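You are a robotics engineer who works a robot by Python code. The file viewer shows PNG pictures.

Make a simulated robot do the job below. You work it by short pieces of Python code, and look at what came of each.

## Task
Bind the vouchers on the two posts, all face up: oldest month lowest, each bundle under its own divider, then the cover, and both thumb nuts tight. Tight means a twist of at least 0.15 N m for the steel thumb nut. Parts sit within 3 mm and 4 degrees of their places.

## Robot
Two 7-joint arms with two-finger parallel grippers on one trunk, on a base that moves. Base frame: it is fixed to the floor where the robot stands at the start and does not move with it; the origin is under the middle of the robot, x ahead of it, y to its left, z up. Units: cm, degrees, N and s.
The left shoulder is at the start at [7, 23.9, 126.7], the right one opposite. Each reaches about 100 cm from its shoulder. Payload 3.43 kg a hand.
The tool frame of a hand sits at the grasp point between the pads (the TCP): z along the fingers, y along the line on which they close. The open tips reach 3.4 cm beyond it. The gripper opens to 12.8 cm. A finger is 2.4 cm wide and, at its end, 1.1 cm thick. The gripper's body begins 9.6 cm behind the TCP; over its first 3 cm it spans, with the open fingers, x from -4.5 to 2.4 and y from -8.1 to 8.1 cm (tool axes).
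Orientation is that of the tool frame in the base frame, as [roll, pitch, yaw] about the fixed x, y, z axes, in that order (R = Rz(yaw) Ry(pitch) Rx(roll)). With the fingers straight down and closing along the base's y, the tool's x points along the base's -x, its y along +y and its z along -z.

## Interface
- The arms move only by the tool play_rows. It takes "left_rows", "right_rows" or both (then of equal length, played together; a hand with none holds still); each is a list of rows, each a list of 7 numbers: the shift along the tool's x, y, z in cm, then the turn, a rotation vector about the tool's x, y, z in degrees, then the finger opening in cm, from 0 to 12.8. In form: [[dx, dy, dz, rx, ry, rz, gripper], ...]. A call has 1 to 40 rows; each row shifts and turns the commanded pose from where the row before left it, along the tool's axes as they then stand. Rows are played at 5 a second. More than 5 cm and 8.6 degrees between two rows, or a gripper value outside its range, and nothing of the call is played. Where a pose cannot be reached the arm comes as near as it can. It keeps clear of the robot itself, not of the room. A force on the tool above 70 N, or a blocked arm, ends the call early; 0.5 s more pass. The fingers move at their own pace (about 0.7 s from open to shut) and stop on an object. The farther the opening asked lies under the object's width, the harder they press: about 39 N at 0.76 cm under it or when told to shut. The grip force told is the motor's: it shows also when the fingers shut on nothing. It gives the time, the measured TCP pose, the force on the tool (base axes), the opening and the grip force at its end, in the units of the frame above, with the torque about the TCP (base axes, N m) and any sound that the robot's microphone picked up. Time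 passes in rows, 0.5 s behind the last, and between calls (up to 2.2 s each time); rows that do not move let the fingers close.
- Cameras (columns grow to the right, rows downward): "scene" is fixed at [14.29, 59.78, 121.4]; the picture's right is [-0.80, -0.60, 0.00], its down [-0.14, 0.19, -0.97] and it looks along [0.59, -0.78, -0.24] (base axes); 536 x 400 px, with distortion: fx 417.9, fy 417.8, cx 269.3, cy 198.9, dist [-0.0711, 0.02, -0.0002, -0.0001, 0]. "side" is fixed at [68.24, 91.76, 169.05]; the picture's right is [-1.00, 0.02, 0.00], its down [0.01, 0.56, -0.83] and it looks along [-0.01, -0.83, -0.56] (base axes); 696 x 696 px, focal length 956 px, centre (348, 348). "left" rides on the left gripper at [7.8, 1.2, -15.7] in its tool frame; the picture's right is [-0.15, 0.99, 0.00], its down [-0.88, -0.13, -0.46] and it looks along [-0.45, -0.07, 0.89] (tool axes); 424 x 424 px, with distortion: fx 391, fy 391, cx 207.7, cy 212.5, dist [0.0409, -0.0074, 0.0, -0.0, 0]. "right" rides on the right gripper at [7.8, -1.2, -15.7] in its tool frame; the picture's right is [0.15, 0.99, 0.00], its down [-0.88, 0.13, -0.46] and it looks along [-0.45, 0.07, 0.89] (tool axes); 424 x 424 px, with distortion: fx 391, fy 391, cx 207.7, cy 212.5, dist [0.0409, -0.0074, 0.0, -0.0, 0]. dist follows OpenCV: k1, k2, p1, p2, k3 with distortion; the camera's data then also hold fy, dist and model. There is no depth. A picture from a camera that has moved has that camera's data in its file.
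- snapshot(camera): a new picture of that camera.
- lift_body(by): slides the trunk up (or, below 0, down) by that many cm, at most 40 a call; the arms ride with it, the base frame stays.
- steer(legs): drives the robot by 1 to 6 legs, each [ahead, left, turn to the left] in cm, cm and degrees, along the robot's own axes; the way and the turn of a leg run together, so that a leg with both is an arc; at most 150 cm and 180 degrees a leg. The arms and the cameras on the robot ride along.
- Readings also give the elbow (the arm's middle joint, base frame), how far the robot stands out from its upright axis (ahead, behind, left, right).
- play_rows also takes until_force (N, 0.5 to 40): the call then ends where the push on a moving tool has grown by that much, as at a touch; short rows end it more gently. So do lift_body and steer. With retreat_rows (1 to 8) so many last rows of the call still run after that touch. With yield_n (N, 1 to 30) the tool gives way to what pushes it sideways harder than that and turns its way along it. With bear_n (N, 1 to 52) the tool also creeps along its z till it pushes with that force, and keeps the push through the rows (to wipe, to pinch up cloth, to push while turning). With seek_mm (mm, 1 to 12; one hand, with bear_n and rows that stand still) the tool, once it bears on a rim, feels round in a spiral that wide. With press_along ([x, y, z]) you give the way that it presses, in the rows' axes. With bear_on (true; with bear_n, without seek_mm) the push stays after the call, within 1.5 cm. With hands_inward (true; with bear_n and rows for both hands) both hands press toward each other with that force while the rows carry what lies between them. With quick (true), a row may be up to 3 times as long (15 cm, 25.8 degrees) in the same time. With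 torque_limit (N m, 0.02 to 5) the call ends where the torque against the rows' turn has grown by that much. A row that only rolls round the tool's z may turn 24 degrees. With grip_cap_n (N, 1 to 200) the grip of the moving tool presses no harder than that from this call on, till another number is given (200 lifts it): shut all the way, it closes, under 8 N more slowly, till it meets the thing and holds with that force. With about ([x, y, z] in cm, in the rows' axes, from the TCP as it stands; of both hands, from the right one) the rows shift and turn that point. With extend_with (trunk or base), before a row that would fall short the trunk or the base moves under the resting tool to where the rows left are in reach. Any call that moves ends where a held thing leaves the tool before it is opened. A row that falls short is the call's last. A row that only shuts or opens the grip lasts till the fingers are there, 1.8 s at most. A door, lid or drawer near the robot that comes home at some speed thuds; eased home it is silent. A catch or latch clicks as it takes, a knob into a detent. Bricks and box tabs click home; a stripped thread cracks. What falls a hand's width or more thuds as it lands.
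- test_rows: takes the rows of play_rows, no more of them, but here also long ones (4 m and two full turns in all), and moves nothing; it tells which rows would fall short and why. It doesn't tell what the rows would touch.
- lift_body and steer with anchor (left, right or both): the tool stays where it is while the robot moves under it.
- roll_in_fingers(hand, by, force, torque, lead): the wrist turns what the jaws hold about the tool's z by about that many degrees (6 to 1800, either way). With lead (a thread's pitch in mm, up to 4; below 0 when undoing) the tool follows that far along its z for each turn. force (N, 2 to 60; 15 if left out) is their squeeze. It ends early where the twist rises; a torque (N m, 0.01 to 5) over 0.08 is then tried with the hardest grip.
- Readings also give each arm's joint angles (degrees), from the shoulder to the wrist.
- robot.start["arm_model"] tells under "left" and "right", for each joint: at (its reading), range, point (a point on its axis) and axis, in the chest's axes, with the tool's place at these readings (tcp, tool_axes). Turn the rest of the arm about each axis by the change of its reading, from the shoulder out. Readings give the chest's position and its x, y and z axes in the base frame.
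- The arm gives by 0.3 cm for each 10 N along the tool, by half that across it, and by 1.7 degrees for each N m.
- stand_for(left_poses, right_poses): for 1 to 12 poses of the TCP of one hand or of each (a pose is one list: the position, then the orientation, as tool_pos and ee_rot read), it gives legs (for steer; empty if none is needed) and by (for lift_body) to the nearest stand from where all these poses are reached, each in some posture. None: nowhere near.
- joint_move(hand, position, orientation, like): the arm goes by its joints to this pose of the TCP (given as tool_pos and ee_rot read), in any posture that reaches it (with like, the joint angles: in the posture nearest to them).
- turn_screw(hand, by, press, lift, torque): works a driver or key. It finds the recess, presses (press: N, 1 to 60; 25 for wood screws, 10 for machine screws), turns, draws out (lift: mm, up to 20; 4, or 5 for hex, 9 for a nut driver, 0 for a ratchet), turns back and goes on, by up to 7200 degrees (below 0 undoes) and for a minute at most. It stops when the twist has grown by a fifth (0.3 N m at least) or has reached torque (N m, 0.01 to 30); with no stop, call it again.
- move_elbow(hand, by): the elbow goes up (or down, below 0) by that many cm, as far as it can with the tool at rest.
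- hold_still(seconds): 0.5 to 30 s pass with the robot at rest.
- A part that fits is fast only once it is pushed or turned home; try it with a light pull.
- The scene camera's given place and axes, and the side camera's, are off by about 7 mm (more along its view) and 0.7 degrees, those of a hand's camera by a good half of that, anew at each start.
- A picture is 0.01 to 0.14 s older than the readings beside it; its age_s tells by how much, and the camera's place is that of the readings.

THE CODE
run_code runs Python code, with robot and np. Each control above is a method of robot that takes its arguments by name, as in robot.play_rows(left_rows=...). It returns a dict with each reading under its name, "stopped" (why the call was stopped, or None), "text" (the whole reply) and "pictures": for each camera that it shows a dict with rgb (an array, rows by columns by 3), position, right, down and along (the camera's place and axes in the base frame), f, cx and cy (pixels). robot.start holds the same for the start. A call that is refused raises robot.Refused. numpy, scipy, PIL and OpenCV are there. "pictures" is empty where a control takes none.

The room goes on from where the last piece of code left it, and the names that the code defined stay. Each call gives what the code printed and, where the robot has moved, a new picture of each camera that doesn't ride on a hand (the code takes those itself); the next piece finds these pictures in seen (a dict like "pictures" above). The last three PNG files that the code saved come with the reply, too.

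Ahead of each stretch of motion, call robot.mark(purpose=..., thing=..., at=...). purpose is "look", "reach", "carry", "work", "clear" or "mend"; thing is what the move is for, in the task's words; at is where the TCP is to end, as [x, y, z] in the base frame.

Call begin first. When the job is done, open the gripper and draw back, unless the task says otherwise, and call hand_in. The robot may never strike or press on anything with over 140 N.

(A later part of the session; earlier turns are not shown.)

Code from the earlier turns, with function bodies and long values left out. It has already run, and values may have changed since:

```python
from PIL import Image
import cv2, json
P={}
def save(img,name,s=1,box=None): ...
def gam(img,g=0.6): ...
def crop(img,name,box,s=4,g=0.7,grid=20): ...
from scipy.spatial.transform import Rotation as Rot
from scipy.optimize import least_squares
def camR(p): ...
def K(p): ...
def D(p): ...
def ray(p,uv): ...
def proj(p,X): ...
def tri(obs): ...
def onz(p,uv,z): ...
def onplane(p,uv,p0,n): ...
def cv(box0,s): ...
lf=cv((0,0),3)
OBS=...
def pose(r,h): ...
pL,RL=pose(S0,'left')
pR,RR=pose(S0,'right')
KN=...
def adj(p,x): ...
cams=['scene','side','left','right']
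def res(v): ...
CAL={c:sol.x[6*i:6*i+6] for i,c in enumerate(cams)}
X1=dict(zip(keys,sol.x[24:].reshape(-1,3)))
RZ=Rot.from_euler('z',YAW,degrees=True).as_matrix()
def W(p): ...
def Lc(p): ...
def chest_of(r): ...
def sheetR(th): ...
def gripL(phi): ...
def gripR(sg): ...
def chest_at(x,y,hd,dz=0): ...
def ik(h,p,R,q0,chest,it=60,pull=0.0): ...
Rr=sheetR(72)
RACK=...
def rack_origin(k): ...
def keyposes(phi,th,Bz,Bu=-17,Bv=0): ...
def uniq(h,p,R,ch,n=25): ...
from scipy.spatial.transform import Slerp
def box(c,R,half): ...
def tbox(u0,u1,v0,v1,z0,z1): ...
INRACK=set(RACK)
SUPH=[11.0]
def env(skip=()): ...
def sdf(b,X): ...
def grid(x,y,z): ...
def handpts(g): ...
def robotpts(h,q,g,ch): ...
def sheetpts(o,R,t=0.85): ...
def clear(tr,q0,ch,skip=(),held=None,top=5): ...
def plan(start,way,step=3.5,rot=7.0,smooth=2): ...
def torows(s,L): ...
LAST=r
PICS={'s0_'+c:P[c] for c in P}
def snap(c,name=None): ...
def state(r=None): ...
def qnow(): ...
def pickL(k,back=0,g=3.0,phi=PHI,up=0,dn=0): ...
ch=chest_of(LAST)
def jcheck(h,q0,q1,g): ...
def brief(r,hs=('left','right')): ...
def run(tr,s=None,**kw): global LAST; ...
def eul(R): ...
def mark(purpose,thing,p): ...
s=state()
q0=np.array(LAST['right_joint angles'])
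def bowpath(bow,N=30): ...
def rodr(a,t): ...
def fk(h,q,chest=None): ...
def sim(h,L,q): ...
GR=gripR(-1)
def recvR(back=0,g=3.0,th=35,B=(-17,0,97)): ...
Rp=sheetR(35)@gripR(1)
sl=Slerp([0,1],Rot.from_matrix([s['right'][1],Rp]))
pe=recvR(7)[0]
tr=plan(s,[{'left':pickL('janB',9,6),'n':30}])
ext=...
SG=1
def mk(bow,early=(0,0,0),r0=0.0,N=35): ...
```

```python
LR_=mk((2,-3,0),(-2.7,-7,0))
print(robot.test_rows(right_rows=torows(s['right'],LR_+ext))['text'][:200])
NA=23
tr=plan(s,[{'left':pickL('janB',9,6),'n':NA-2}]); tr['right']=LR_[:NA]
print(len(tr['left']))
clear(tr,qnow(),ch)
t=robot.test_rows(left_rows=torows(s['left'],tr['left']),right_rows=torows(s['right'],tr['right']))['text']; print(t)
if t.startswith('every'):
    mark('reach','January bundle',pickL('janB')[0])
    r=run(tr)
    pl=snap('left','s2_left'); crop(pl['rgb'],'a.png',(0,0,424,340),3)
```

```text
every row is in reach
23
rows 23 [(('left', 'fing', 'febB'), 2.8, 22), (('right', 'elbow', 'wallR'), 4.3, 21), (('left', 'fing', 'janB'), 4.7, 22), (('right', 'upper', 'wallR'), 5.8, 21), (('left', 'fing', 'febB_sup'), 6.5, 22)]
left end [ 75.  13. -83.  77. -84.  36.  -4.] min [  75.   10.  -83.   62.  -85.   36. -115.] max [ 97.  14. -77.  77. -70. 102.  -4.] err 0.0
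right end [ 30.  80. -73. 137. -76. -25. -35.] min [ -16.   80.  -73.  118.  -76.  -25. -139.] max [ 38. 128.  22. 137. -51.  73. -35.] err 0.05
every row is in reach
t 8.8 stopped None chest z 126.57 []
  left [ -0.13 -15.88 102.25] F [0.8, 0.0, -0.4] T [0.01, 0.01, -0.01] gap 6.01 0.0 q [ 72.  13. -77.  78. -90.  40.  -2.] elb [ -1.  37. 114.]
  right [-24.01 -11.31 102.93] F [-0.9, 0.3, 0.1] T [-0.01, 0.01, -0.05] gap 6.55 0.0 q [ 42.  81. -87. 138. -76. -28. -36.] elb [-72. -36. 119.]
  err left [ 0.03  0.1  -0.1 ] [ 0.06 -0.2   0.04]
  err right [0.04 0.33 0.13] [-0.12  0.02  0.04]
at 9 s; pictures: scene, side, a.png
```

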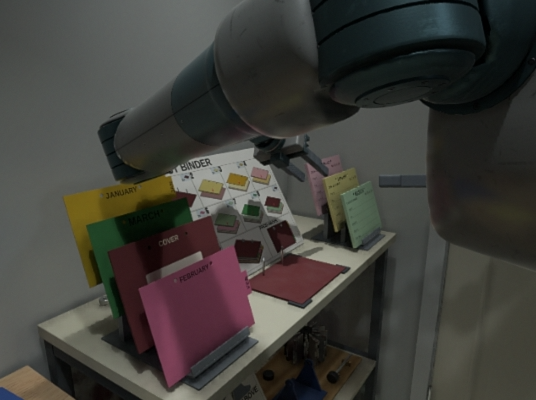

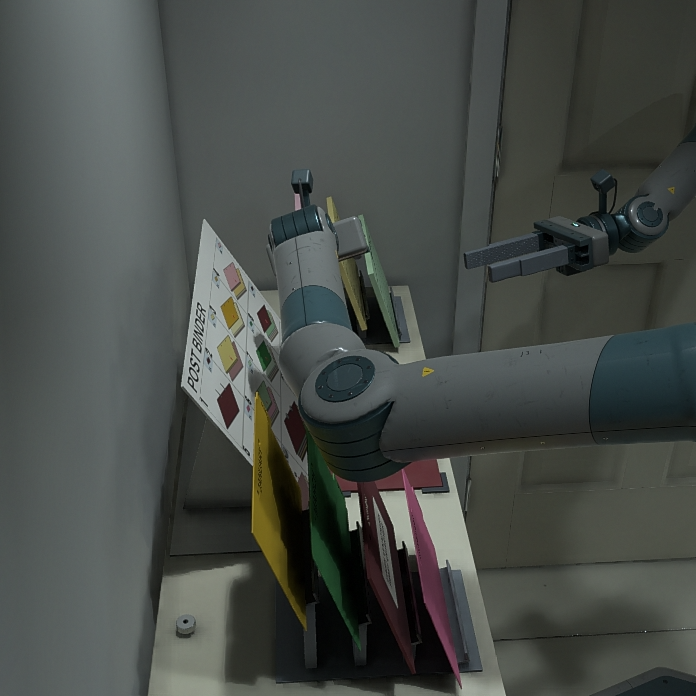

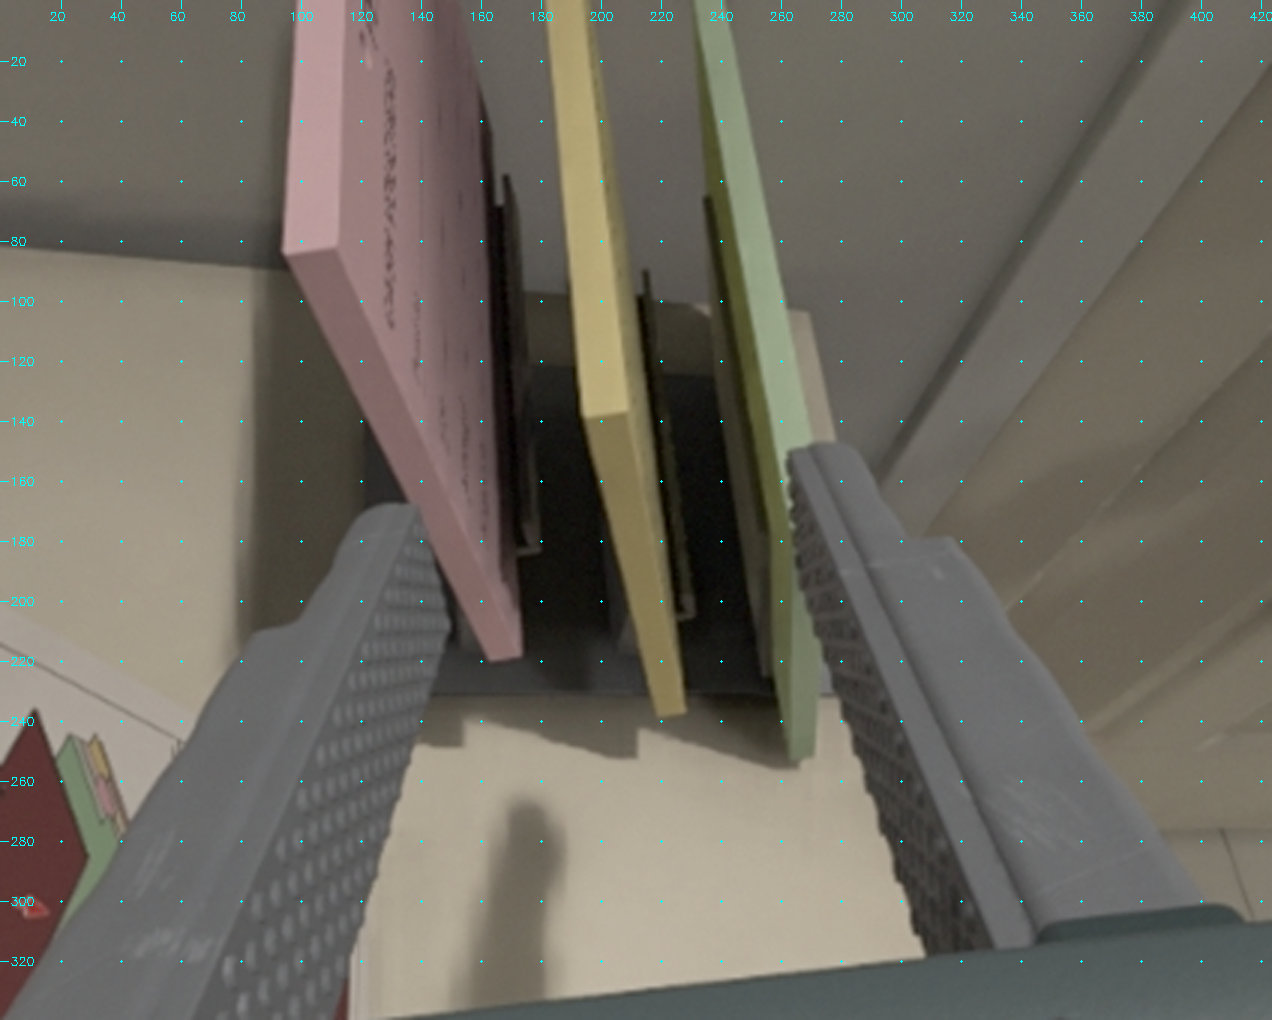

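```python
CMD={h:tr[h][-1] for h in tr}
OB={k:{'s0_'+c:uv for c,uv in o.items()} for k,o in OBS.items()}
del OB['janD_TR']['s0_side']; del OB['marB_BL']['s0_scene']
def add(pic,**kw):
    for k,uv in kw.items(): OB.setdefault(k,{})[pic]=uv
add('s1_left',postL_top=lf(529,166),postR_top=lf(358,292),base_far_R=lf(284,393),postL_foot=lf(539,159),postR_foot=lf(378,277))
add('s1_right',marB_TL=lf(837,798),janB_TL=lf(877,947),base_near_R=lf(985,470),marB_BL=lf(772,572),table_nR=lf(360,597),sign_BR=lf(854,780))
add('s2_left',janB_TL=lf(627,412),febB_TL=lf(336,247),febB_BL=lf(523,657),marB_BL=lf(814,755),table_nR=lf(808,312))
def BA():
    global CAL,X1,PC
    pics=sorted({p for o in OB.values() for p in o}); hp=[p for p in pics if p.split('_')[1] in('left','right')]
    ks=[k for k in OB if len(OB[k])>1]
    def cams_(v):
        o={}
        for p in pics:
            i=cams.index(p.split('_')[1]); x=v[6*i:6*i+6].copy()
            if p in hp: j=24+6*hp.index(p); x+=v[j:j+6]
            o[p]=adj(PICS[p],x)
        return o
    n0=24+6*len(hp)
    idx={p:[i for i,k in enumerate(ks) if p in OB[k]] for p in pics}; uvs={p:np.array([OB[ks[i]][p] for i in idx[p]]) for p in pics}
    def res(v):
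        Cc=cams_(v); XX=v[n0:].reshape(-1,3); X=dict(zip(ks,XX)); r=[]
        for p in pics: r+=list(((proj(Cc[p],XX[idx[p]])-uvs[p])/0.5).ravel())
        for c,Y,uv in KN: r+=list((proj(Cc['s0_'+c],Y)-uv)/(1.5 if c=='side' else 0.9))
        for i,c in enumerate(cams): r+=list(v[6*i:6*i+6]/(np.array([.5,.5,.9,.5,.5,.5])*(1 if i<2 else .55)))
        r+=list((v[24:n0].reshape(-1,6)/[.12,.12,.12,.12,.12,.12]).ravel())
        zs=[X[k][2] for k in ['base_far_R','base_near_R','base_near_L','postL_foot','postR_foot']]
        r+=list((np.array(zs)-np.mean(zs))/0.03)
        for a in ['cov','marD','janD','febB']: r.append((X[a+'_TR'][2]-X[a+'_TL'][2])/0.05)
        for a in 'LR': r+=list((X['post%s_top'%a][:2]-X['post%s_foot'%a][:2])/0.02)
        r.append((X['postL_top'][2]-X['postR_top'][2])/0.02)
        for h,Y,uv in FING: r+=list((proj(adj(TC[h],v[6*cams.index(h):6*cams.index(h)+6]),Y)-uv)/1.5)
        return np.array(r)
    v0=np.concatenate([np.concatenate([CAL[c] for c in cams]),np.zeros(6*len(hp))]+[tri([(adj(PICS[p],CAL[p.split('_')[1]]),uv) for p,uv in OB[k].items()])[0] for k in ks])
    sol=least_squares(res,v0,loss='soft_l1',max_nfev=25)
    CAL={c:sol.x[6*i:6*i+6] for i,c in enumerate(cams)}; PC=cams_(sol.x); X1=dict(zip(ks,sol.x[n0:].reshape(-1,3))); print(CAL,sol.cost); print(dict(zip(hp,sol.x[24:n0].reshape(-1,6))))
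def toolcam(pic,p,R):
    q=dict(pic); q['position']=R.T@(np.array(pic['position'])-p); M=R.T@camR(pic); q['right'],q['down'],q['along']=M.T; return q
TC={'left':toolcam(P['left'],pL,RL),'right':toolcam(P['right'],pR,RR)}
FING=[('left',[1.2,6.4,3.4],lf(1000,415)),('left',[-1.2,6.4,3.4],lf(1001,552)),('left',[1.2,-6.4,3.4],lf(220,532)),('left',[-1.2,-6.4,3.4],lf(259,651)),
      ('left',[1.2,3,3.4],lf(787,450)),('left',[1.2,-3,3.4],lf(421,503)),('left',[-1.2,-3,3.4],lf(451,627)),
      ('right',[1.2,-6.4,3.4],lf(254,396)),('right',[-1.2,-6.4,3.4],lf(255,530)),('right',[1.2,6.4,3.4],lf(1035,512)),('right',[-1.2,6.4,3.4],lf(995,633))]
for h,Y,uv in FING: print(h,proj(TC[h],Y)-uv,proj(adj(TC[h],CAL[h]),Y)-uv)
BA()
for k in X1: print(k,Lc(X1[k]),[np.round(proj(PC[c],X1[k])-uv,1).tolist() for c,uv in OB[k].items()])
```

```text
left [-2.81  4.51] [-2.86  3.7 ]
left [-2.87  2.62] [-2.85  3.12]
left [9.17 1.36] [1.48 2.42]
left [9.12 1.92] [2.29 4.16]
left [0.07 2.86] [-1.98  2.56]
left [6.21 1.93] [0.61 2.5 ]
left [5.95 1.6 ] [0.99 3.38]
right [-5.81  4.32] [-6.89 -5.98]
right [-5.88  4.21] [-6.85 -3.86]
right [-15.63   1.12] [-6.43 -6.63]
right [-15.02   1.63] [-6.98 -4.21]
{'scene': array([ 0.51, -0.1 ,  1.57, -0.5 ,  0.34, -0.19]), 'side': array([-0.32, -0.02, -0.51,  0.08, -0.32, -0.01]), 'left': array([0.14, 0.12, 0.87, 0.26, 0.04, 0.13]), 'right': array([-0.46, -0.09,  0.75, -0.49, -0.17, -0.29])} 47.37601012119616
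{'s0_left': array([ 0.01, -0.03, -0.07,  0.02,  0.01, -0.02]), 's0_right': array([ 0.02,  0.05, -0.01,  0.01, -0.03, -0.01]), 's1_left': array([-0.02, -0.04, -0.04,  0.08, -0.05,  0.01]), 's1_right': array([ 0.02,  0.02,  0.04, -0.13,  0.03, -0.03]), 's2_left': array([-0.02, -0.04,  0.  ,  0.  ,  0.02,  0.05])}
base_far_R [  1.67 -11.01  80.28] [[-0.6, -0.1], [-0.4, 0.1], [0.8, -0.2], [-0.7, 0.0]]
base_near_R [-13.97 -11.21  80.28] [[0.2, -0.7], [-0.4, 0.1], [0.0, -0.1], [0.1, 0.1]]
base_near_L [-13.99  10.61  80.29] [[0.1, -0.0], [-0.1, 0.3], [-0.1, 0.1]]
postL_foot [ 0.03  3.79 80.29] [[-0.1, -0.0], [0.1, 0.1], [-0.4, -0.1], [-0.1, -0.1], [-0.3, -0.6]]
postR_foot [ 0.04 -4.27 80.29] [[0.2, -0.1], [0.4, 0.6], [-0.6, 0.1], [-0.1, -0.1], [0.6, -1.4]]
postL_top [ 0.02  3.78 84.9 ] [[-0.3, 0.0], [0.1, -0.5], [0.9, -0.2], [0.3, 0.6]]
postR_top [ 0.03 -4.27 84.9 ] [[-0.1, -0.1], [0.3, 0.3], [0.3, 0.2], [0.0, 0.1], [-0.1, 0.4]]
febD_TR [-6.56 22.84 95.05] [[0.2, 0.3], [-0.4, -0.4], [-0.2, 0.0]]
febD_TL [-6.58 44.08 94.76] [[0.1, -1.0], [-0.5, 2.8]]
febD_BL [-11.16  43.75  80.91] [[-0.0, 0.2], [0.2, -0.3]]
cov_TR [-0.87 22.48 99.45] [[-0.7, 0.1], [-0.5, -0.3], [-0.2, -0.7]]
cov_TL [-0.91 44.27 99.45] [[0.0, -0.0], [-0.0, -0.1]]
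cov_BL [-5.86 44.15 84.5 ] [[0.0, -0.1], [-0.1, 0.2]]
marD_TR [  4.48  22.97 102.22] [[0.0, 0.1], [0.0, -0.1], [-0.0, 0.0]]
marD_TL [  4.52  43.8  102.22] [[-0.0, 0.2], [0.2, -0.3]]
marD_BL [-0.08 43.81 88.22] [[0.0, -0.1], [-0.0, 0.1]]
janD_TR [  9.97  22.91 105.84] [[0.2, -0.1], [0.1, 0.0]]
janD_TL [ 10.02  43.8  105.85] [[-0.0, 0.1], [0.1, 0.0]]
janD_BL [ 5.37 43.88 91.9 ] [[-0.0, 0.0], [0.0, -0.0]]
janD_hR [  9.5   29.38 104.79] [[0.3, 0.2], [0.1, 0.1]]
cov_hR [-1.64 29.36 98.15] [[0.5, 0.1], [0.1, 0.1]]
febD_hR [-6.98 29.36 94.03] [[0.2, 0.0], [0.1, 0.1]]
nut2 [19.36 32.72 81.19] [[0.0, -0.0], [-0.0, 0.0]]
marB_TL [ -7.06 -22.72  95.2 ] [[0.1, -0.0], [0.0, 0.3], [-0.1, -0.3]]
marB_BL [-11.76 -22.93  80.97] [[-0.1, 0.1], [0.5, -0.0], [0.2, -0.1], [-0.2, -0.1]]
janB_TL [ -1.63 -22.66  98.84] [[-0.1, -0.0], [0.1, 0.2], [-0.0, -0.0], [-0.1, -0.5], [-0.0, -0.1]]
febB_TL [  3.85 -22.52 102.58] [[0.1, 0.2], [-0.1, -0.1], [0.0, 0.0]]
febB_TR [  3.84 -43.61 102.57] [[-0.3, 0.1], [0.1, -0.2]]
febB_BL [ -0.77 -22.7   88.39] [[0.4, -0.3], [0.0, 0.1], [-0.1, 0.0]]
sign_BR [  3.42 -21.38  80.2 ] [[0.2, -0.8], [-0.1, -0.2], [0.2, 1.7], [0.0, 1.5]]
table_nR [-15.8  -45.08  79.7 ] [[-0.1, 0.0], [-0.1, -0.2], [-0.3, 0.2], [-0.0, 0.8], [0.4, 0.1]]
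sign_TR [ 18.27 -21.27 106.33] [[-0.1, 0.2], [0.0, -0.1]]
sign_TL [ 18.27  20.8  106.32] [[-0.1, 0.2], [0.0, -0.1]]
at 9 s; pictures: none, as the robot has not moved
```

```python
pc=PC['s2_left']; vv=RZ[:,1]
for nm,a,b,k in [('jan top',(627,412),(584,418),'janB_TL'),('jan bot',(686,712),(657,716),'janB_TL'),('feb top',(336,247),(283,254),'febB_TL'),('feb bot',(523,657),(489,661),'febB_TL'),('mar bot',(814,755),(791,760),'marB_TL')]:
    A=onplane(pc,lf(*a),X1[k],vv); B=onplane(pc,lf(*b),X1[k],vv); print(nm,Lc(A),Rr.T@(A-B),'mid in tool',CMD['left'][1].T@((A+B)/2-CMD['left'][0]))
# rack details
for nm,a,v,k in [('mar support top far',(706,197),-40.3,'marB_TL'),('mar support top near',(764,530),-26,'marB_TL'),('jan lip near',(692,600),-26,'janB_TL'),('jan lip far',(646,270),-40.3,'janB_TL'),('jan ledge',(695,617),-26,'janB_TL'),('feb ledge',(541,551),-26,'febB_TL')]:
    print(nm,Rr.T@(onplane(pc,lf(*a),W([0,v,0]),vv)-X1[k]))
crop(pl['rgb'],'a.png',(140,40,300,270),5,g=0.45)
```

```text
jan top [ -1.63 -22.66  98.84] [-0.01 -0.    0.86] mid in tool [ 0.73 -0.11  7.65]
jan bot [ -6.19 -22.66  84.98] [ 0.01 -0.    0.9 ] mid in tool [-11.23  -0.08  16.02]
feb top [  3.85 -22.52 102.58] [-0.02 -0.    0.86] mid in tool [ 4.95 -4.17  4.52]
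feb bot [ -0.73 -22.52  88.73] [-0.03 -0.    0.92] mid in tool [-6.99 -4.13 12.88]
mar bot [-11.57 -22.72  81.45] [ 0.19 -0.    0.79] mid in tool [-15.39   4.01  19.  ]
mar support top far [ -5.75 -17.58  -1.02]
mar support top near [-5.05 -3.28 -1.02]
jan lip near [-13.63  -3.34   0.69]
jan lip far [-13.8  -17.64   0.6 ]
jan ledge [-14.74  -3.34   0.71]
feb ledge [-14.9   -3.48   0.7 ]
at 9 s; pictures: a.png
```

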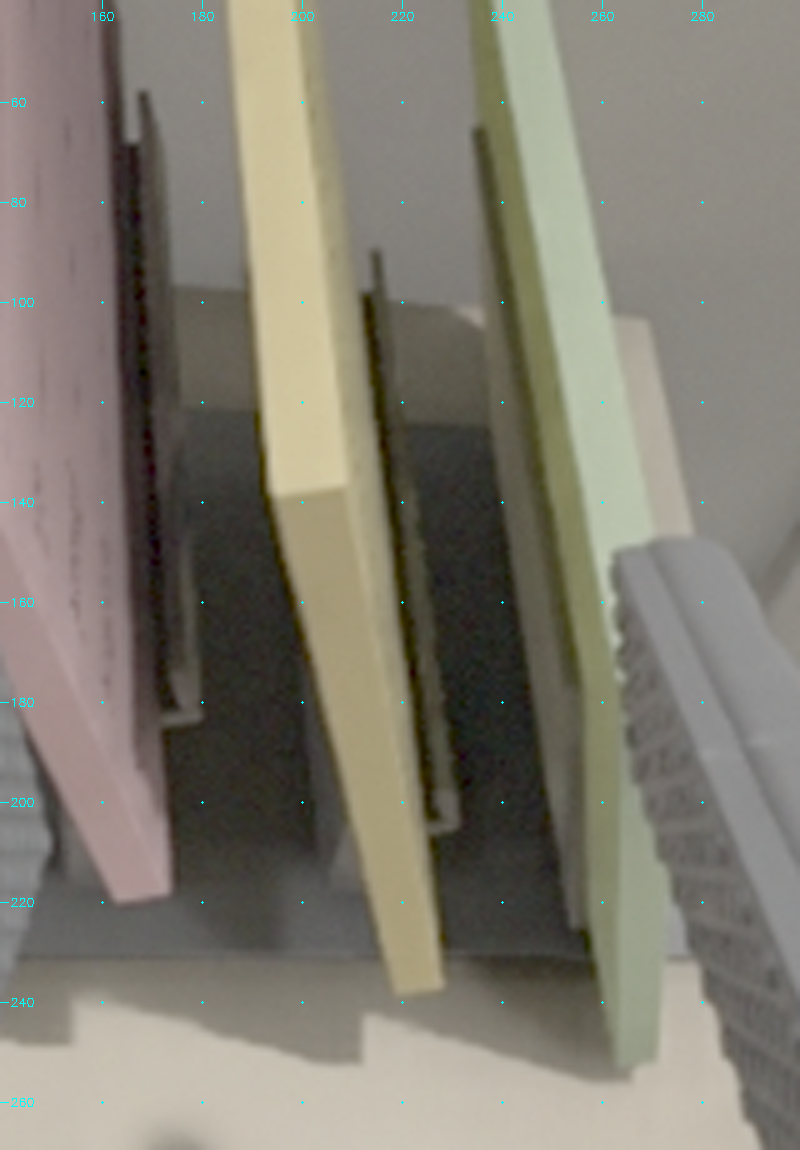

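```python
RACK.update({'janB':(-1.63,98.9,-33.15,0.88,21,1.2),'febB':(3.85,102.6,-33.05,0.88,21,1.2),'marB':(-7.08,95.25,-33.25,0.88,21,1.2),
'janD':(9.98,105.9,33.35,0.1,21,1.2),'marD':(4.5,102.25,33.35,0.1,21,1.2),'febD':(-6.56,95.0,33.35,0.1,21,1.2),'cov':(-0.93,99.47,33.35,0.2,21.8,1.6)})
SUPH[0]=9.4; GL=np.array([-0.2,8.8,0])
def state(r=None): return dict(CMD)
def run(tr,s=None,**kw):
    global LAST
    s=s or state()
    r=robot.play_rows(**{h+'_rows':torows(s[h],tr[h]) for h in tr},**kw)
    LAST={**LAST,**r}
    brief(r,tuple(tr))
    ex=[l for l in r['text'].split('\n') if not any(l.startswith(x) for x in('left_','right_','time_s','trunk','robot x','stands','chest'))]
    if ex: print('  text:',ex)
    for h in tr:
        CMD[h]=tr[h][-1]; p,R=pose(LAST,h)
        print('  err',h,RZ.T@(p-CMD[h][0]),RZ.T@Rot.from_matrix(R@CMD[h][1].T).as_rotvec(degrees=True))
        if r['stopped']: CMD[h]=(p,R,CMD[h][2])
    return r
def pad(tr):
    n=max(len(v) for v in tr.values())
    return {h:v+[v[-1]]*(n-len(v)) for h,v in tr.items()}
def test(tr):
    t=robot.test_rows(**{h+'_rows':torows(CMD[h],tr[h]) for h in tr})['text']; print(t); return t.startswith('every')
PH=48
tr=plan(state(),[{'left':pickL('janB',8,2.6,PH),'n':4},{'left':pickL('janB',0,2.6,PH,dn=0.08),'step':1.6}]); tr['right']=LR_[NA:]
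tr=pad(tr)
clear(tr,qnow(),ch,top=8); test(tr)
```

```text
rows 12 [(('left', 'fing', 'febB'), 0.7, 9), (('left', 'fing', 'janB'), 0.8, 11), (('left', 'fing', 'janB_sup'), 0.9, 11), (('left', 'fing', 'marB'), 1.2, 11), (('left', 'fing', 'febB_sup'), 2.1, 11), (('left', 'fing', 'febB_lip'), 3.3, 11), (('left', 'body', 'febB'), 3.5, 11), (('right', 'elbow', 'wallR'), 4.1, 0)]
left end [ 75.  -7. -78.  46. -82.  52. -17.] min [ 72.  -7. -78.  46. -89.  41. -17.] max [ 78.  12. -77.  76. -82.  54.  -4.] err 0.0
right end [  19.   42.  -87.  108. -114.  -76.   39.] min [  19.   42.  -87.  108. -114.  -76.  -28.] max [ 39.  77. -87. 136. -80. -34.  39.] err 0.0
every row is in reach
at 9 s; pictures: scene, side
```

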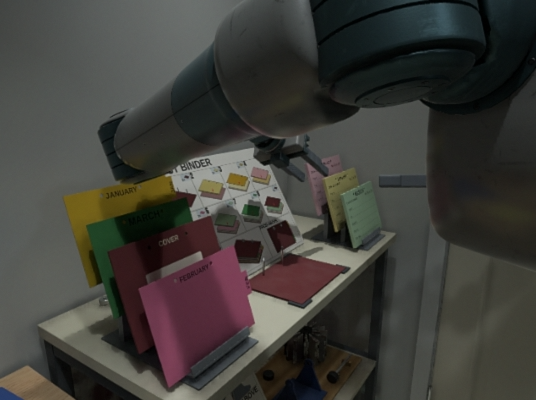

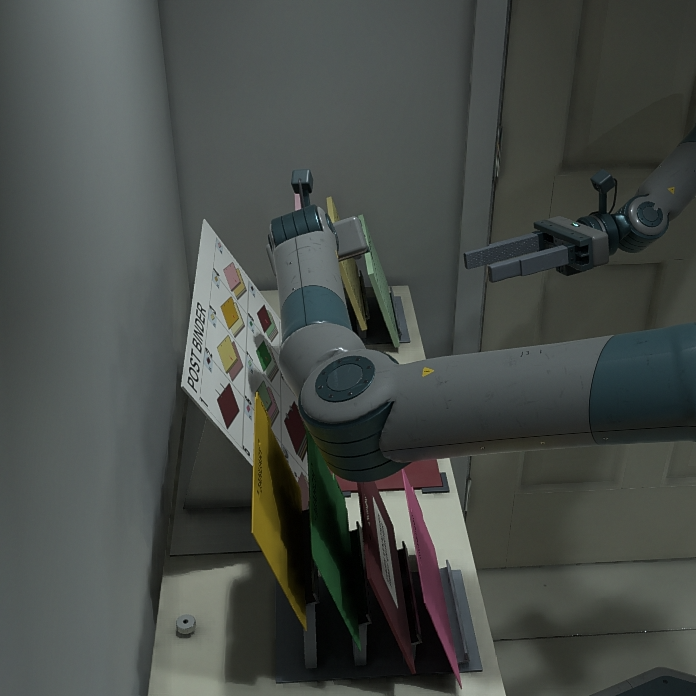

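```python
tr=plan(state(),[{'left':pickL('janB',8,2.3,PH),'n':4},{'left':pickL('janB',0,2.3,PH,dn=0.08),'step':1.4}]); tr['right']=LR_[NA:]
tr=pad(tr)
mark('reach','January bundle',tr['left'][-1][0])
r=run(tr)
pl=snap('left','s3_left'); crop(pl['rgb'],'a.png',(0,0,424,340),3)
pr=snap('right','s3_right'); crop(pr['rgb'],'b.png',(0,0,424,340),3)
```

```text
t 11.8 stopped None chest z 126.63 []
  left [ -1.62 -24.21  97.47] F [1.0, 0.3, 0.1] T [-0.02, 0.0, -0.01] gap 2.23 0.0 q [ 74.  -6. -78.  49. -83.  52. -15.] elb [ -7.  24. 116.]
  right [-22.76   0.11  93.12] F [0.3, 0.3, -0.8] T [-0.02, -0.01, 0.0] gap 3.46 0.3 q [  23.   42.  -92.  108. -112.  -79.   38.] elb [-60. -24.  95.]
  text: ["left joints allow a turn about the tool's z of: [150.0, -190.0]", "right joints allow a turn about the tool's z of: [140.0, -250.0]"]
  err left [0.1  0.14 0.01] [-0.13 -0.21  0.09]
  err right [-0.02  0.11  0.14] [ 0.  -0.3  0.1]
at 12 s; pictures: scene, side, a.png, b.png
```

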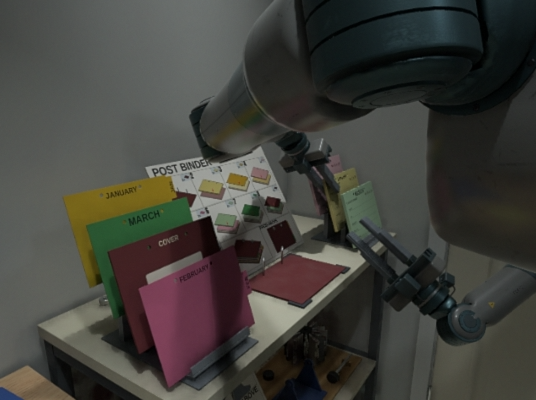

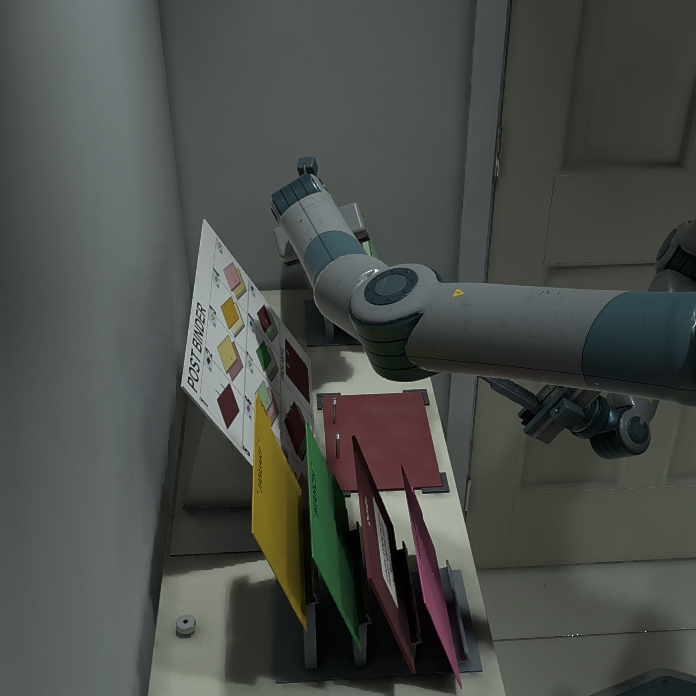

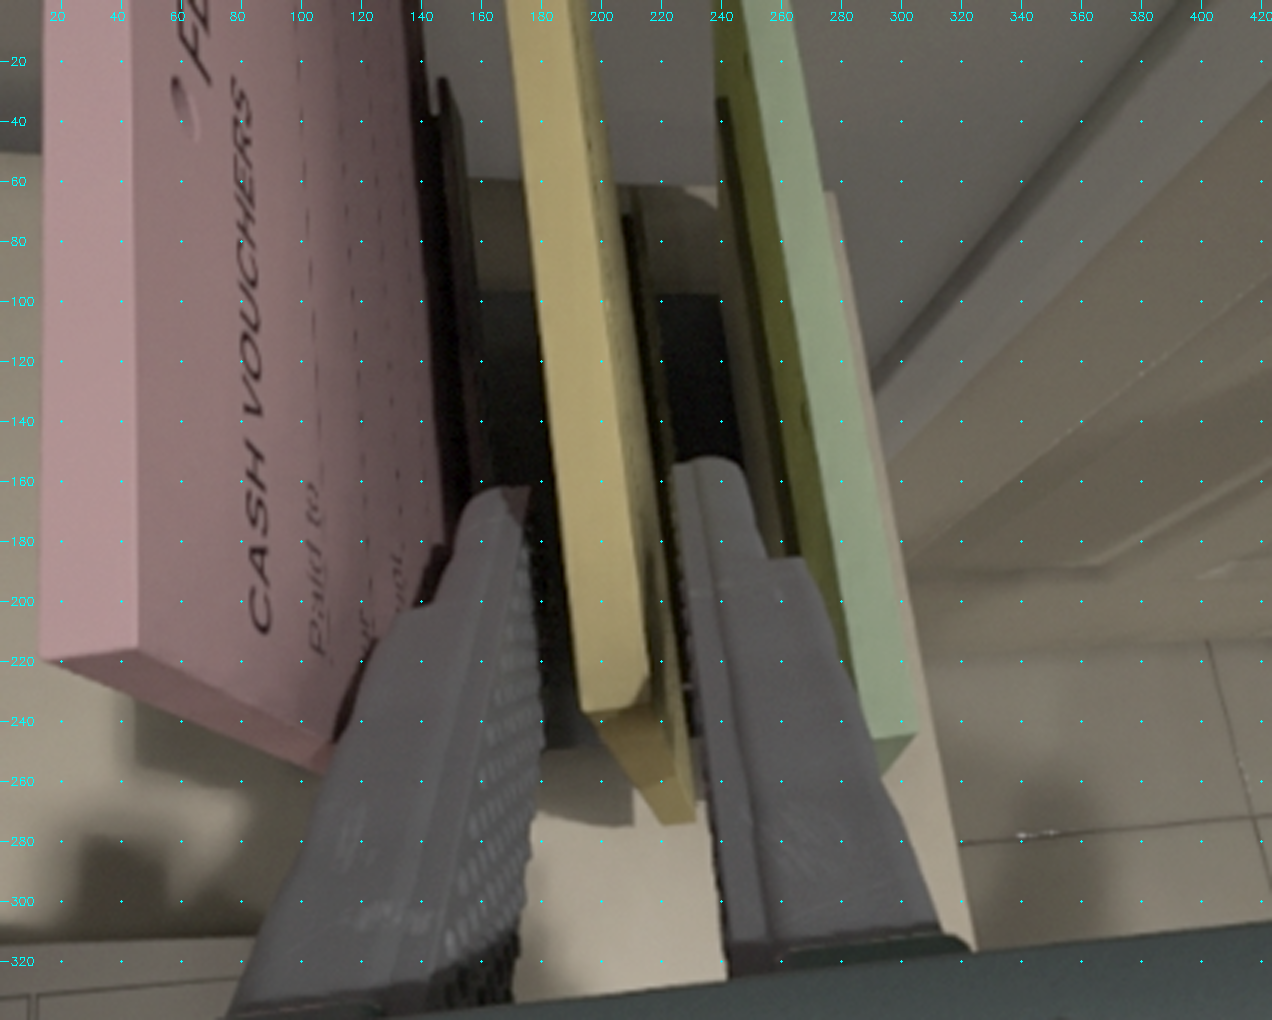

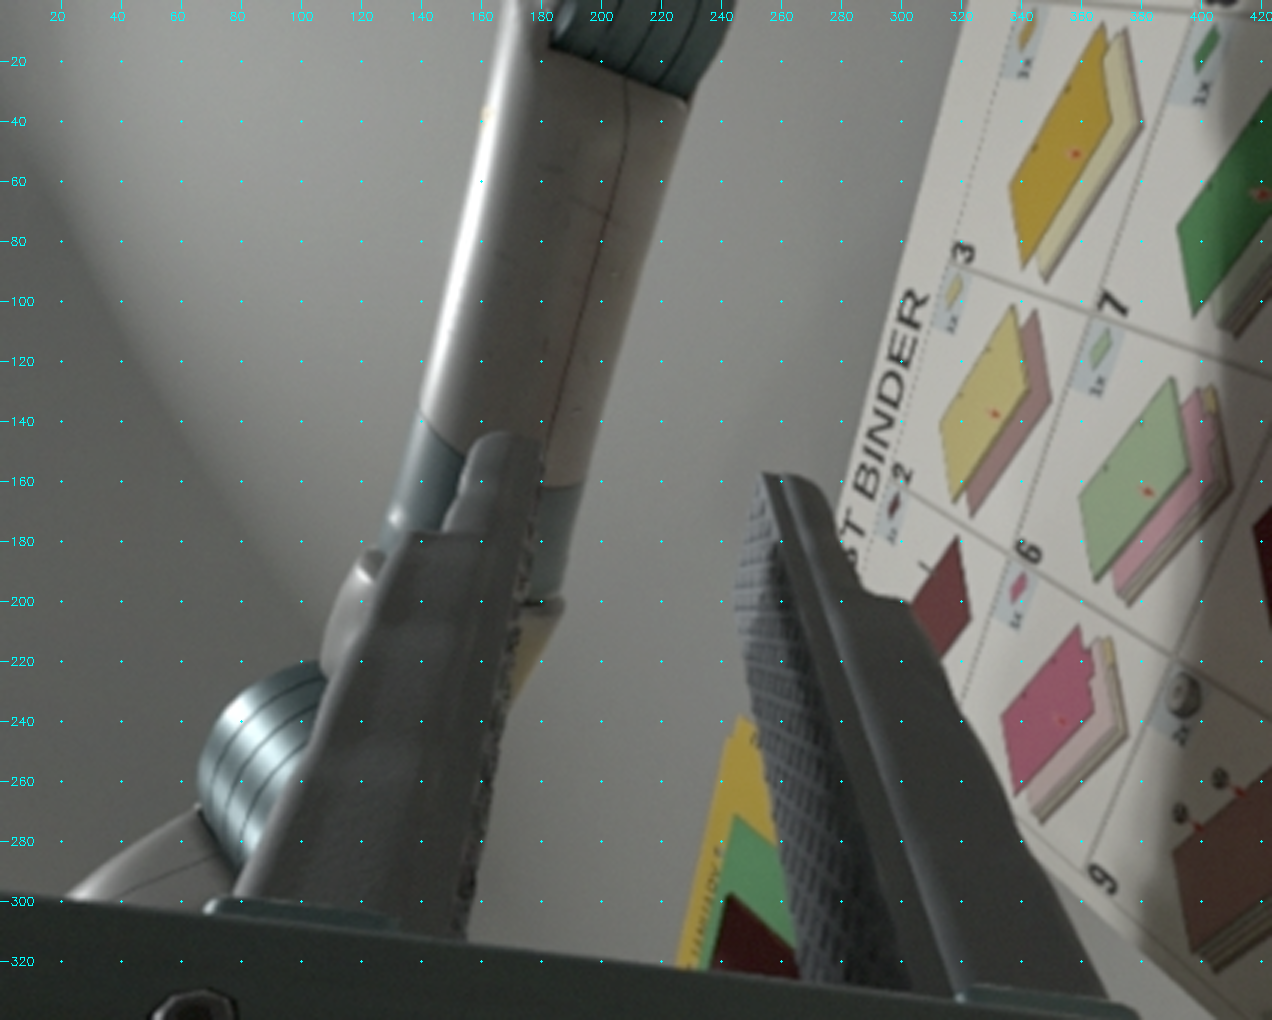

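```python
def holdL(o,R,phi,g=0,gl=None):
    gl=GL if gl is None else gl
    return (o+R@gl,R@gripL(phi),g)
def heldL(phi,t,gl=None):
    gl=GL if gl is None else gl
    return ('left',-gripL(phi).T@gl,gripL(phi).T,t)
def hand_o(B,th=35,d=13.6): return W(B)+sheetR(th)@[d,0,0]
for B in [(-17,0,97),(-17,0,100)]:
    o=rack_origin('janB')
    tr=plan(state(),[{'left':holdL(o+Rr@[3,0,0.2],Rr,PH),'step':1.5},{'left':holdL(o+Rr@[9,16,0.8],Rr,PH)},{'left':holdL(hand_o(B),sheetR(35),PH),'right':recvR(7,3.5,B=B)}])
    clear(tr,qnow(),ch,skip=('janB',),held=heldL(PH,0.88),top=12); test(tr)
```

```text
rows 16 [(('left', 'sheet', 'marB'), -0.0, 9), (('left', 'sheet', 'janB_sup'), 0.1, 0), (('left', 'sheet', 'janB_lip'), 0.3, 2), (('left', 'fing', 'janB_sup'), 1.0, 0), (('left', 'fing', 'febB'), 1.0, 0), (('left', 'fing', 'marB'), 1.5, 0), (('left', 'fing', 'febB_sup'), 2.4, 0), (('left', 'sheet', 'febB_lip'), 2.5, 0), (('left', 'sheet', 'marB_sup'), 2.5, 5), (('left', 'sheet', 'wallR'), 2.8, 0), (('left', 'body', 'marD'), 3.3, 15), (('left', 'sheet', 'febB'), 3.3, 0)]
left end [ 63.  38. -68.  98. -54.  61.  -1.] min [ 63.  -7. -79.  45. -83.  53. -17.] max [ 79.  38. -68.  98. -54.  61.   0.] err 0.0
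right end [  18.   42.  -84.  108. -115.  -74.   40.] min [  18.   42.  -91.  108. -115.  -78.   38.] max [  22.   42.  -84.  108. -112.  -74.   40.] err 0.0
every row is in reach
rows 16 [(('left', 'sheet', 'marB'), -0.2, 9), (('left', 'sheet', 'janB_sup'), 0.1, 0), (('left', 'sheet', 'janB_lip'), 0.3, 2), (('left', 'fing', 'janB_sup'), 1.0, 0), (('left', 'fing', 'febB'), 1.0, 0), (('left', 'fing', 'marB'), 1.5, 0), (('left', 'fing', 'febB_sup'), 2.4, 0), (('left', 'sheet', 'febB_lip'), 2.5, 0), (('left', 'sheet', 'marB_sup'), 2.5, 5), (('left', 'sheet', 'wallR'), 2.8, 0), (('left', 'sheet', 'febB'), 3.3, 0), (('LR', 'sheet', 'fing'), 3.5, 15)]
left end [ 66.  39. -67.  99. -53.  62.   2.] min [ 66.  -7. -79.  45. -83.  53. -17.] max [ 79.  39. -67.  99. -53.  62.   2.] err 0.0
right end [  18.   43.  -83.  113. -113.  -72.   37.] min [  18.   42.  -91.  108. -114.  -78.   37.] max [  22.   43.  -83.  113. -112.  -72.   39.] err 0.0
every row is in reach
at 12 s; pictures: scene, side
```

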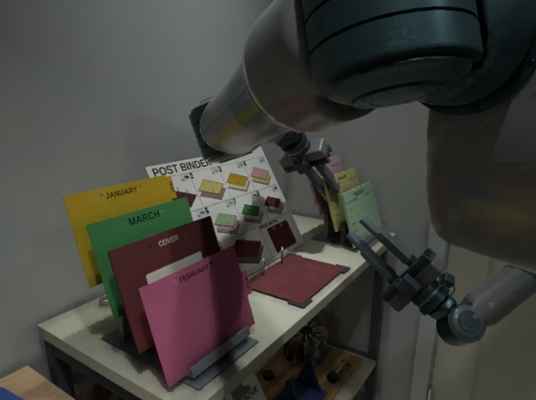

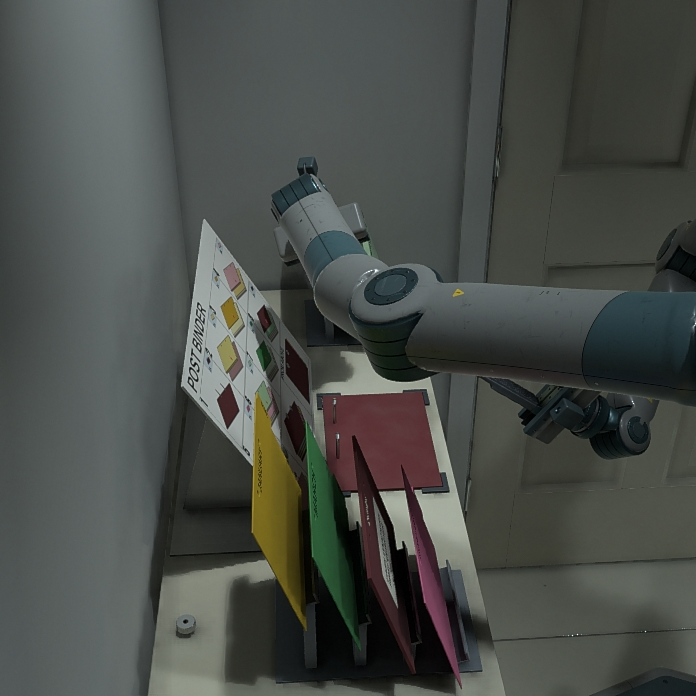

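```python
def grip(h,g,**kw):
    return run({h:[(CMD[h][0],CMD[h][1],g)]},**kw)
BH=(-17,-3,100); o=rack_origin('janB')
r=grip('left',0)
tr=plan(state(),[{'left':holdL(o+Rr@[3,0,0.2],Rr,PH),'step':1.5},{'left':holdL(o+Rr@[11,21,0.8],Rr,PH)},{'left':holdL(hand_o(BH),sheetR(35),PH),'right':recvR(7,3.5,B=BH),'rot':5.5}])
clear(tr,qnow(),ch,skip=('janB',),held=heldL(PH,0.88),top=8)
if 0.45<r['left_finger_gap']<1.0 and test(tr):
    mark('carry','January bundle',tr['left'][-1][0]); INRACK.discard('janB')
    r=run(tr)
pl=snap('left','s4_left'); crop(pl['rgb'],'a.png',(0,0,424,340),3)
pr=snap('right','s4_right'); crop(pr['rgb'],'b.png',(0,0,424,340),3)
```

```text
t 12.5 stopped None chest z 126.63 []
  left [ -1.73 -24.06  97.41] F [-1.6, 0.1, 1.1] T [-0.02, 0.03, 0.01] gap 0.86 38.9 q [ 74.  -6. -78.  48. -83.  52. -15.] elb [ -6.  24. 116.]
  text: ["left joints allow a turn about the tool's z of: [150.0, -190.0]"]
  err left [-0.01  0.29 -0.05] [ 0.02 -0.01 -0.04]
rows 19 [(('left', 'sheet', 'janB_sup'), 0.1, 0), (('left', 'sheet', 'janB_lip'), 0.3, 2), (('left', 'sheet', 'marB'), 0.8, 11), (('left', 'fing', 'janB_sup'), 1.0, 0), (('left', 'fing', 'febB'), 2.0, 0), (('left', 'fing', 'marB'), 2.5, 0), (('left', 'sheet', 'febB_lip'), 2.5, 0), (('left', 'sheet', 'marB_sup'), 2.5, 5)]
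left end [ 67.  35. -68.  96. -54.  61.   3.] min [ 67.  -7. -79.  45. -83.  53. -17.] max [ 80.  35. -68.  96. -54.  61.   3.] err 0.0
right end [  19.   46.  -82.  113. -113.  -72.   41.] min [  19.   42.  -91.  108. -114.  -78.   38.] max [  22.   46.  -82.  113. -112.  -72.   41.] err 0.0
every row is in reach
t 17.4 stopped None chest z 126.68 []
  left [ -6.07   6.05 107.59] F [-0.5, 0.8, -2.6] T [0.22, -0.09, -0.04] gap 0.87 38.8 q [ 67.  36. -68.  98. -54.  60.   3.] elb [ -0.  55. 114.]
  right [-22.65  -3.04  96.26] F [0.3, -0.1, 0.2] T [0.01, 0.0, 0.01] gap 3.46 0.1 q [  25.   47.  -91.  113. -110.  -78.   38.] elb [-60. -27.  98.]
  text: ["left joints allow a turn about the tool's z of: [180.0, -230.0]", "right joints allow a turn about the tool's z of: [140.0, -250.0]"]
  err left [-0.05  0.25 -0.1 ] [-0.1  -0.09  0.29]
  err right [ 0.09 -0.04  0.28] [-0.1 -0.1  0.3]
at 17 s; pictures: scene, side, a.png, b.png
```

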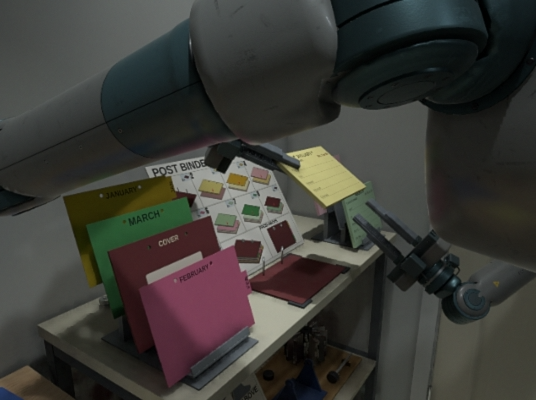

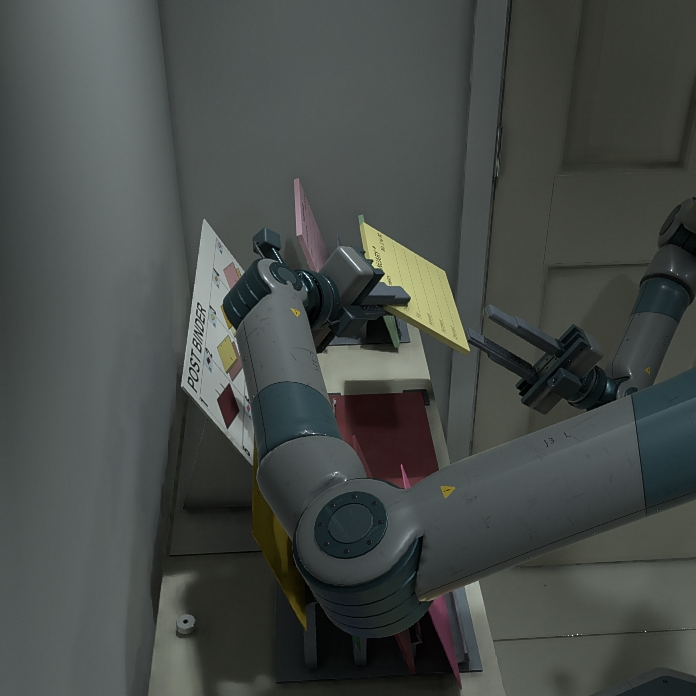

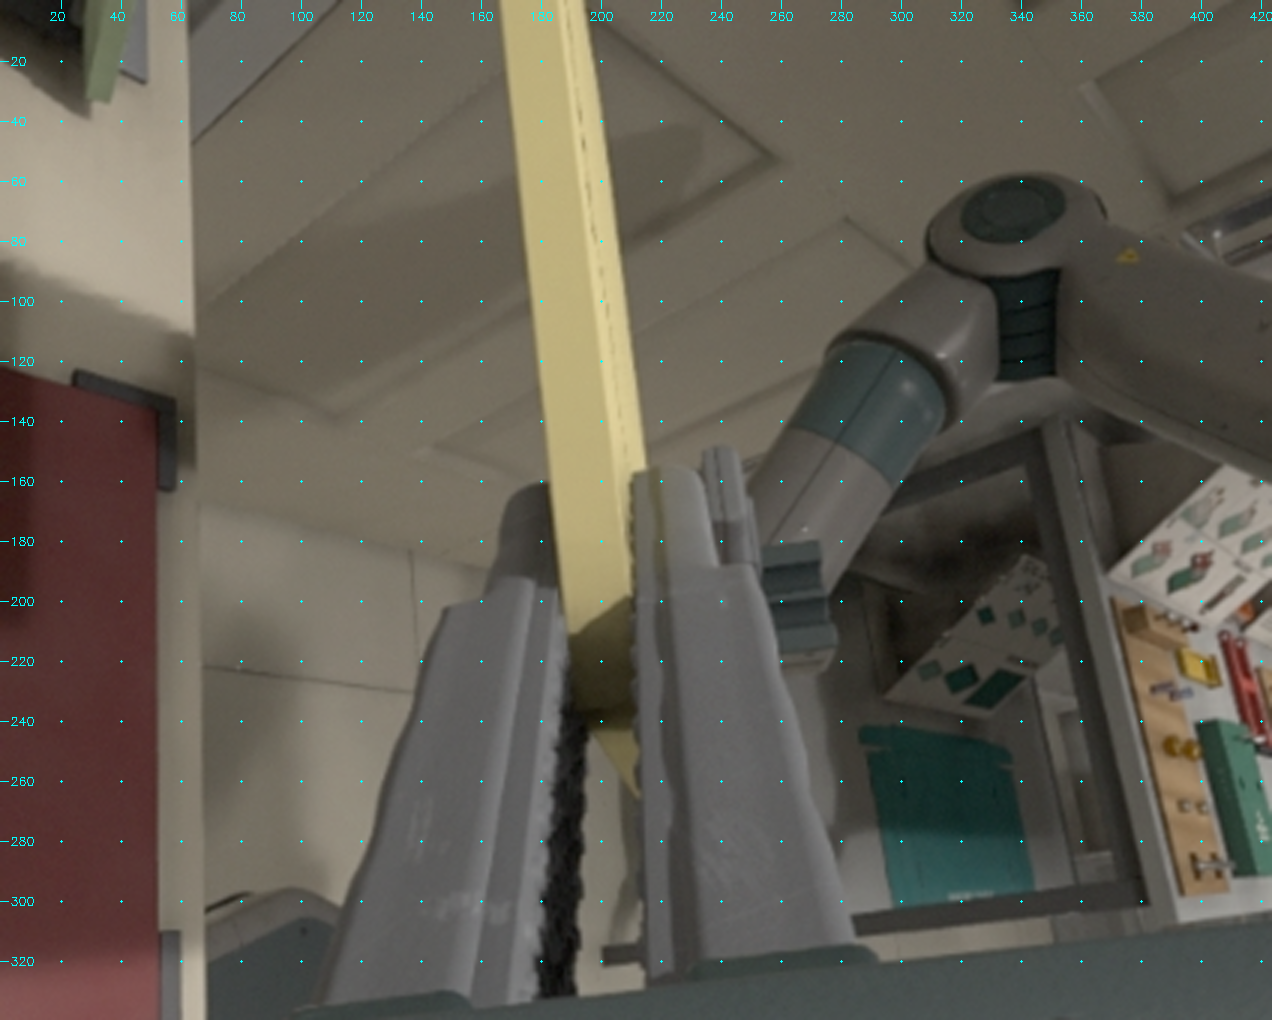

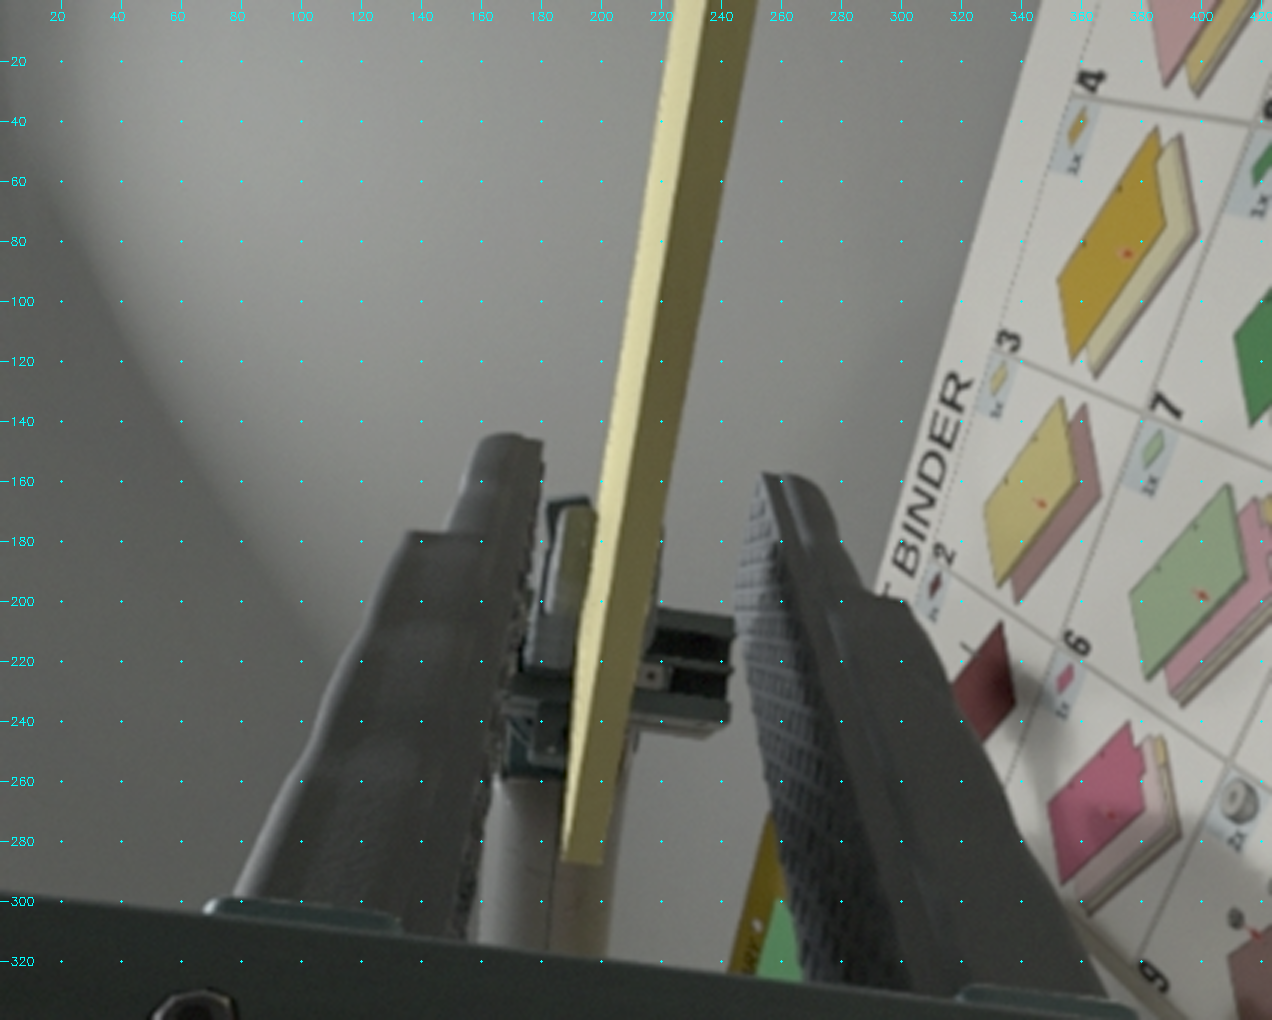

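```python
TCR=adj(TC['right'],CAL['right']); TCL=adj(TC['left'],CAL['left'])
ez=np.array([0,0,1.]);ex_=np.array([1.,0,0]);ey=np.array([0,1.,0])
print('fingers',onplane(TCR,lf(543,440),ez*3.4,ez),onplane(TCR,lf(762,472),ez*3.4,ez))
for a,b in [((706,2),(757,8)),((656,285),(699,291)),((620,500),(661,506)),((569,862),(602,865))]:
    print(onplane(TCR,lf(*a),ez*7,ez),onplane(TCR,lf(*b),ez*7,ez))
for a in [(675,2),(626,300),(598,500)]: print('far',onplane(TCR,lf(*a),ez*21.8,ez))
PICS['s4_side']=seen['side'];PICS['s4_scene']=seen['scene']
def overlay(pic,cal,pts,name,box,s=5,g=0.8):
    im=cv2.resize(gam(pic['rgb'][box[1]:box[3],box[0]:box[2]],g),None,fx=s,fy=s,interpolation=cv2.INTER_CUBIC).copy()
    for uv in np.atleast_2d(proj(adj(pic,cal),pts)):
        cv2.drawMarker(im,(int(round((uv[0]-box[0]+.5)*s)),int(round((uv[1]-box[1]+.5)*s))),(255,0,0),0,9,1)
    if name: Image.fromarray(im).save(name)
    return im
oh=hand_o(BH); Rh=sheetR(35)
pts=[oh+Rh@[a,b,0.44] for a in(1.2,-13.6) for b in(-10.5,10.5)]+[oh+Rh@[0,b,0.44] for b in(-4,4)]+[CMD['right'][0]+CMD['right'][1]@[x,y,3.4] for x in(-1.2,1.2) for y in(-2.85,1.75)]
overlay(seen['side'],CAL['side'],pts,'a.png',(340,200,540,370)); overlay(seen['scene'],CAL['scene'],pts,'b.png',(260,130,420,250),6)
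```

```text
fingers [ 1.14 -1.8   3.4 ] [1.14 1.81 3.4 ]
[ 7.65 -0.12  7.  ] [7.69 0.71 7.  ]
[ 3.14 -0.21  7.  ] [3.15 0.59 7.  ]
[-1.06 -0.24  7.  ] [-1.06  0.59  7.  ]
[-10.15  -0.09   7.  ] [-10.12   0.69   7.  ]
far [ 7.8  -0.15 21.8 ]
far [-0.22 -0.28 21.8 ]
far [-6.78 -0.23 21.8 ]
at 17 s; pictures: a.png, b.png
```

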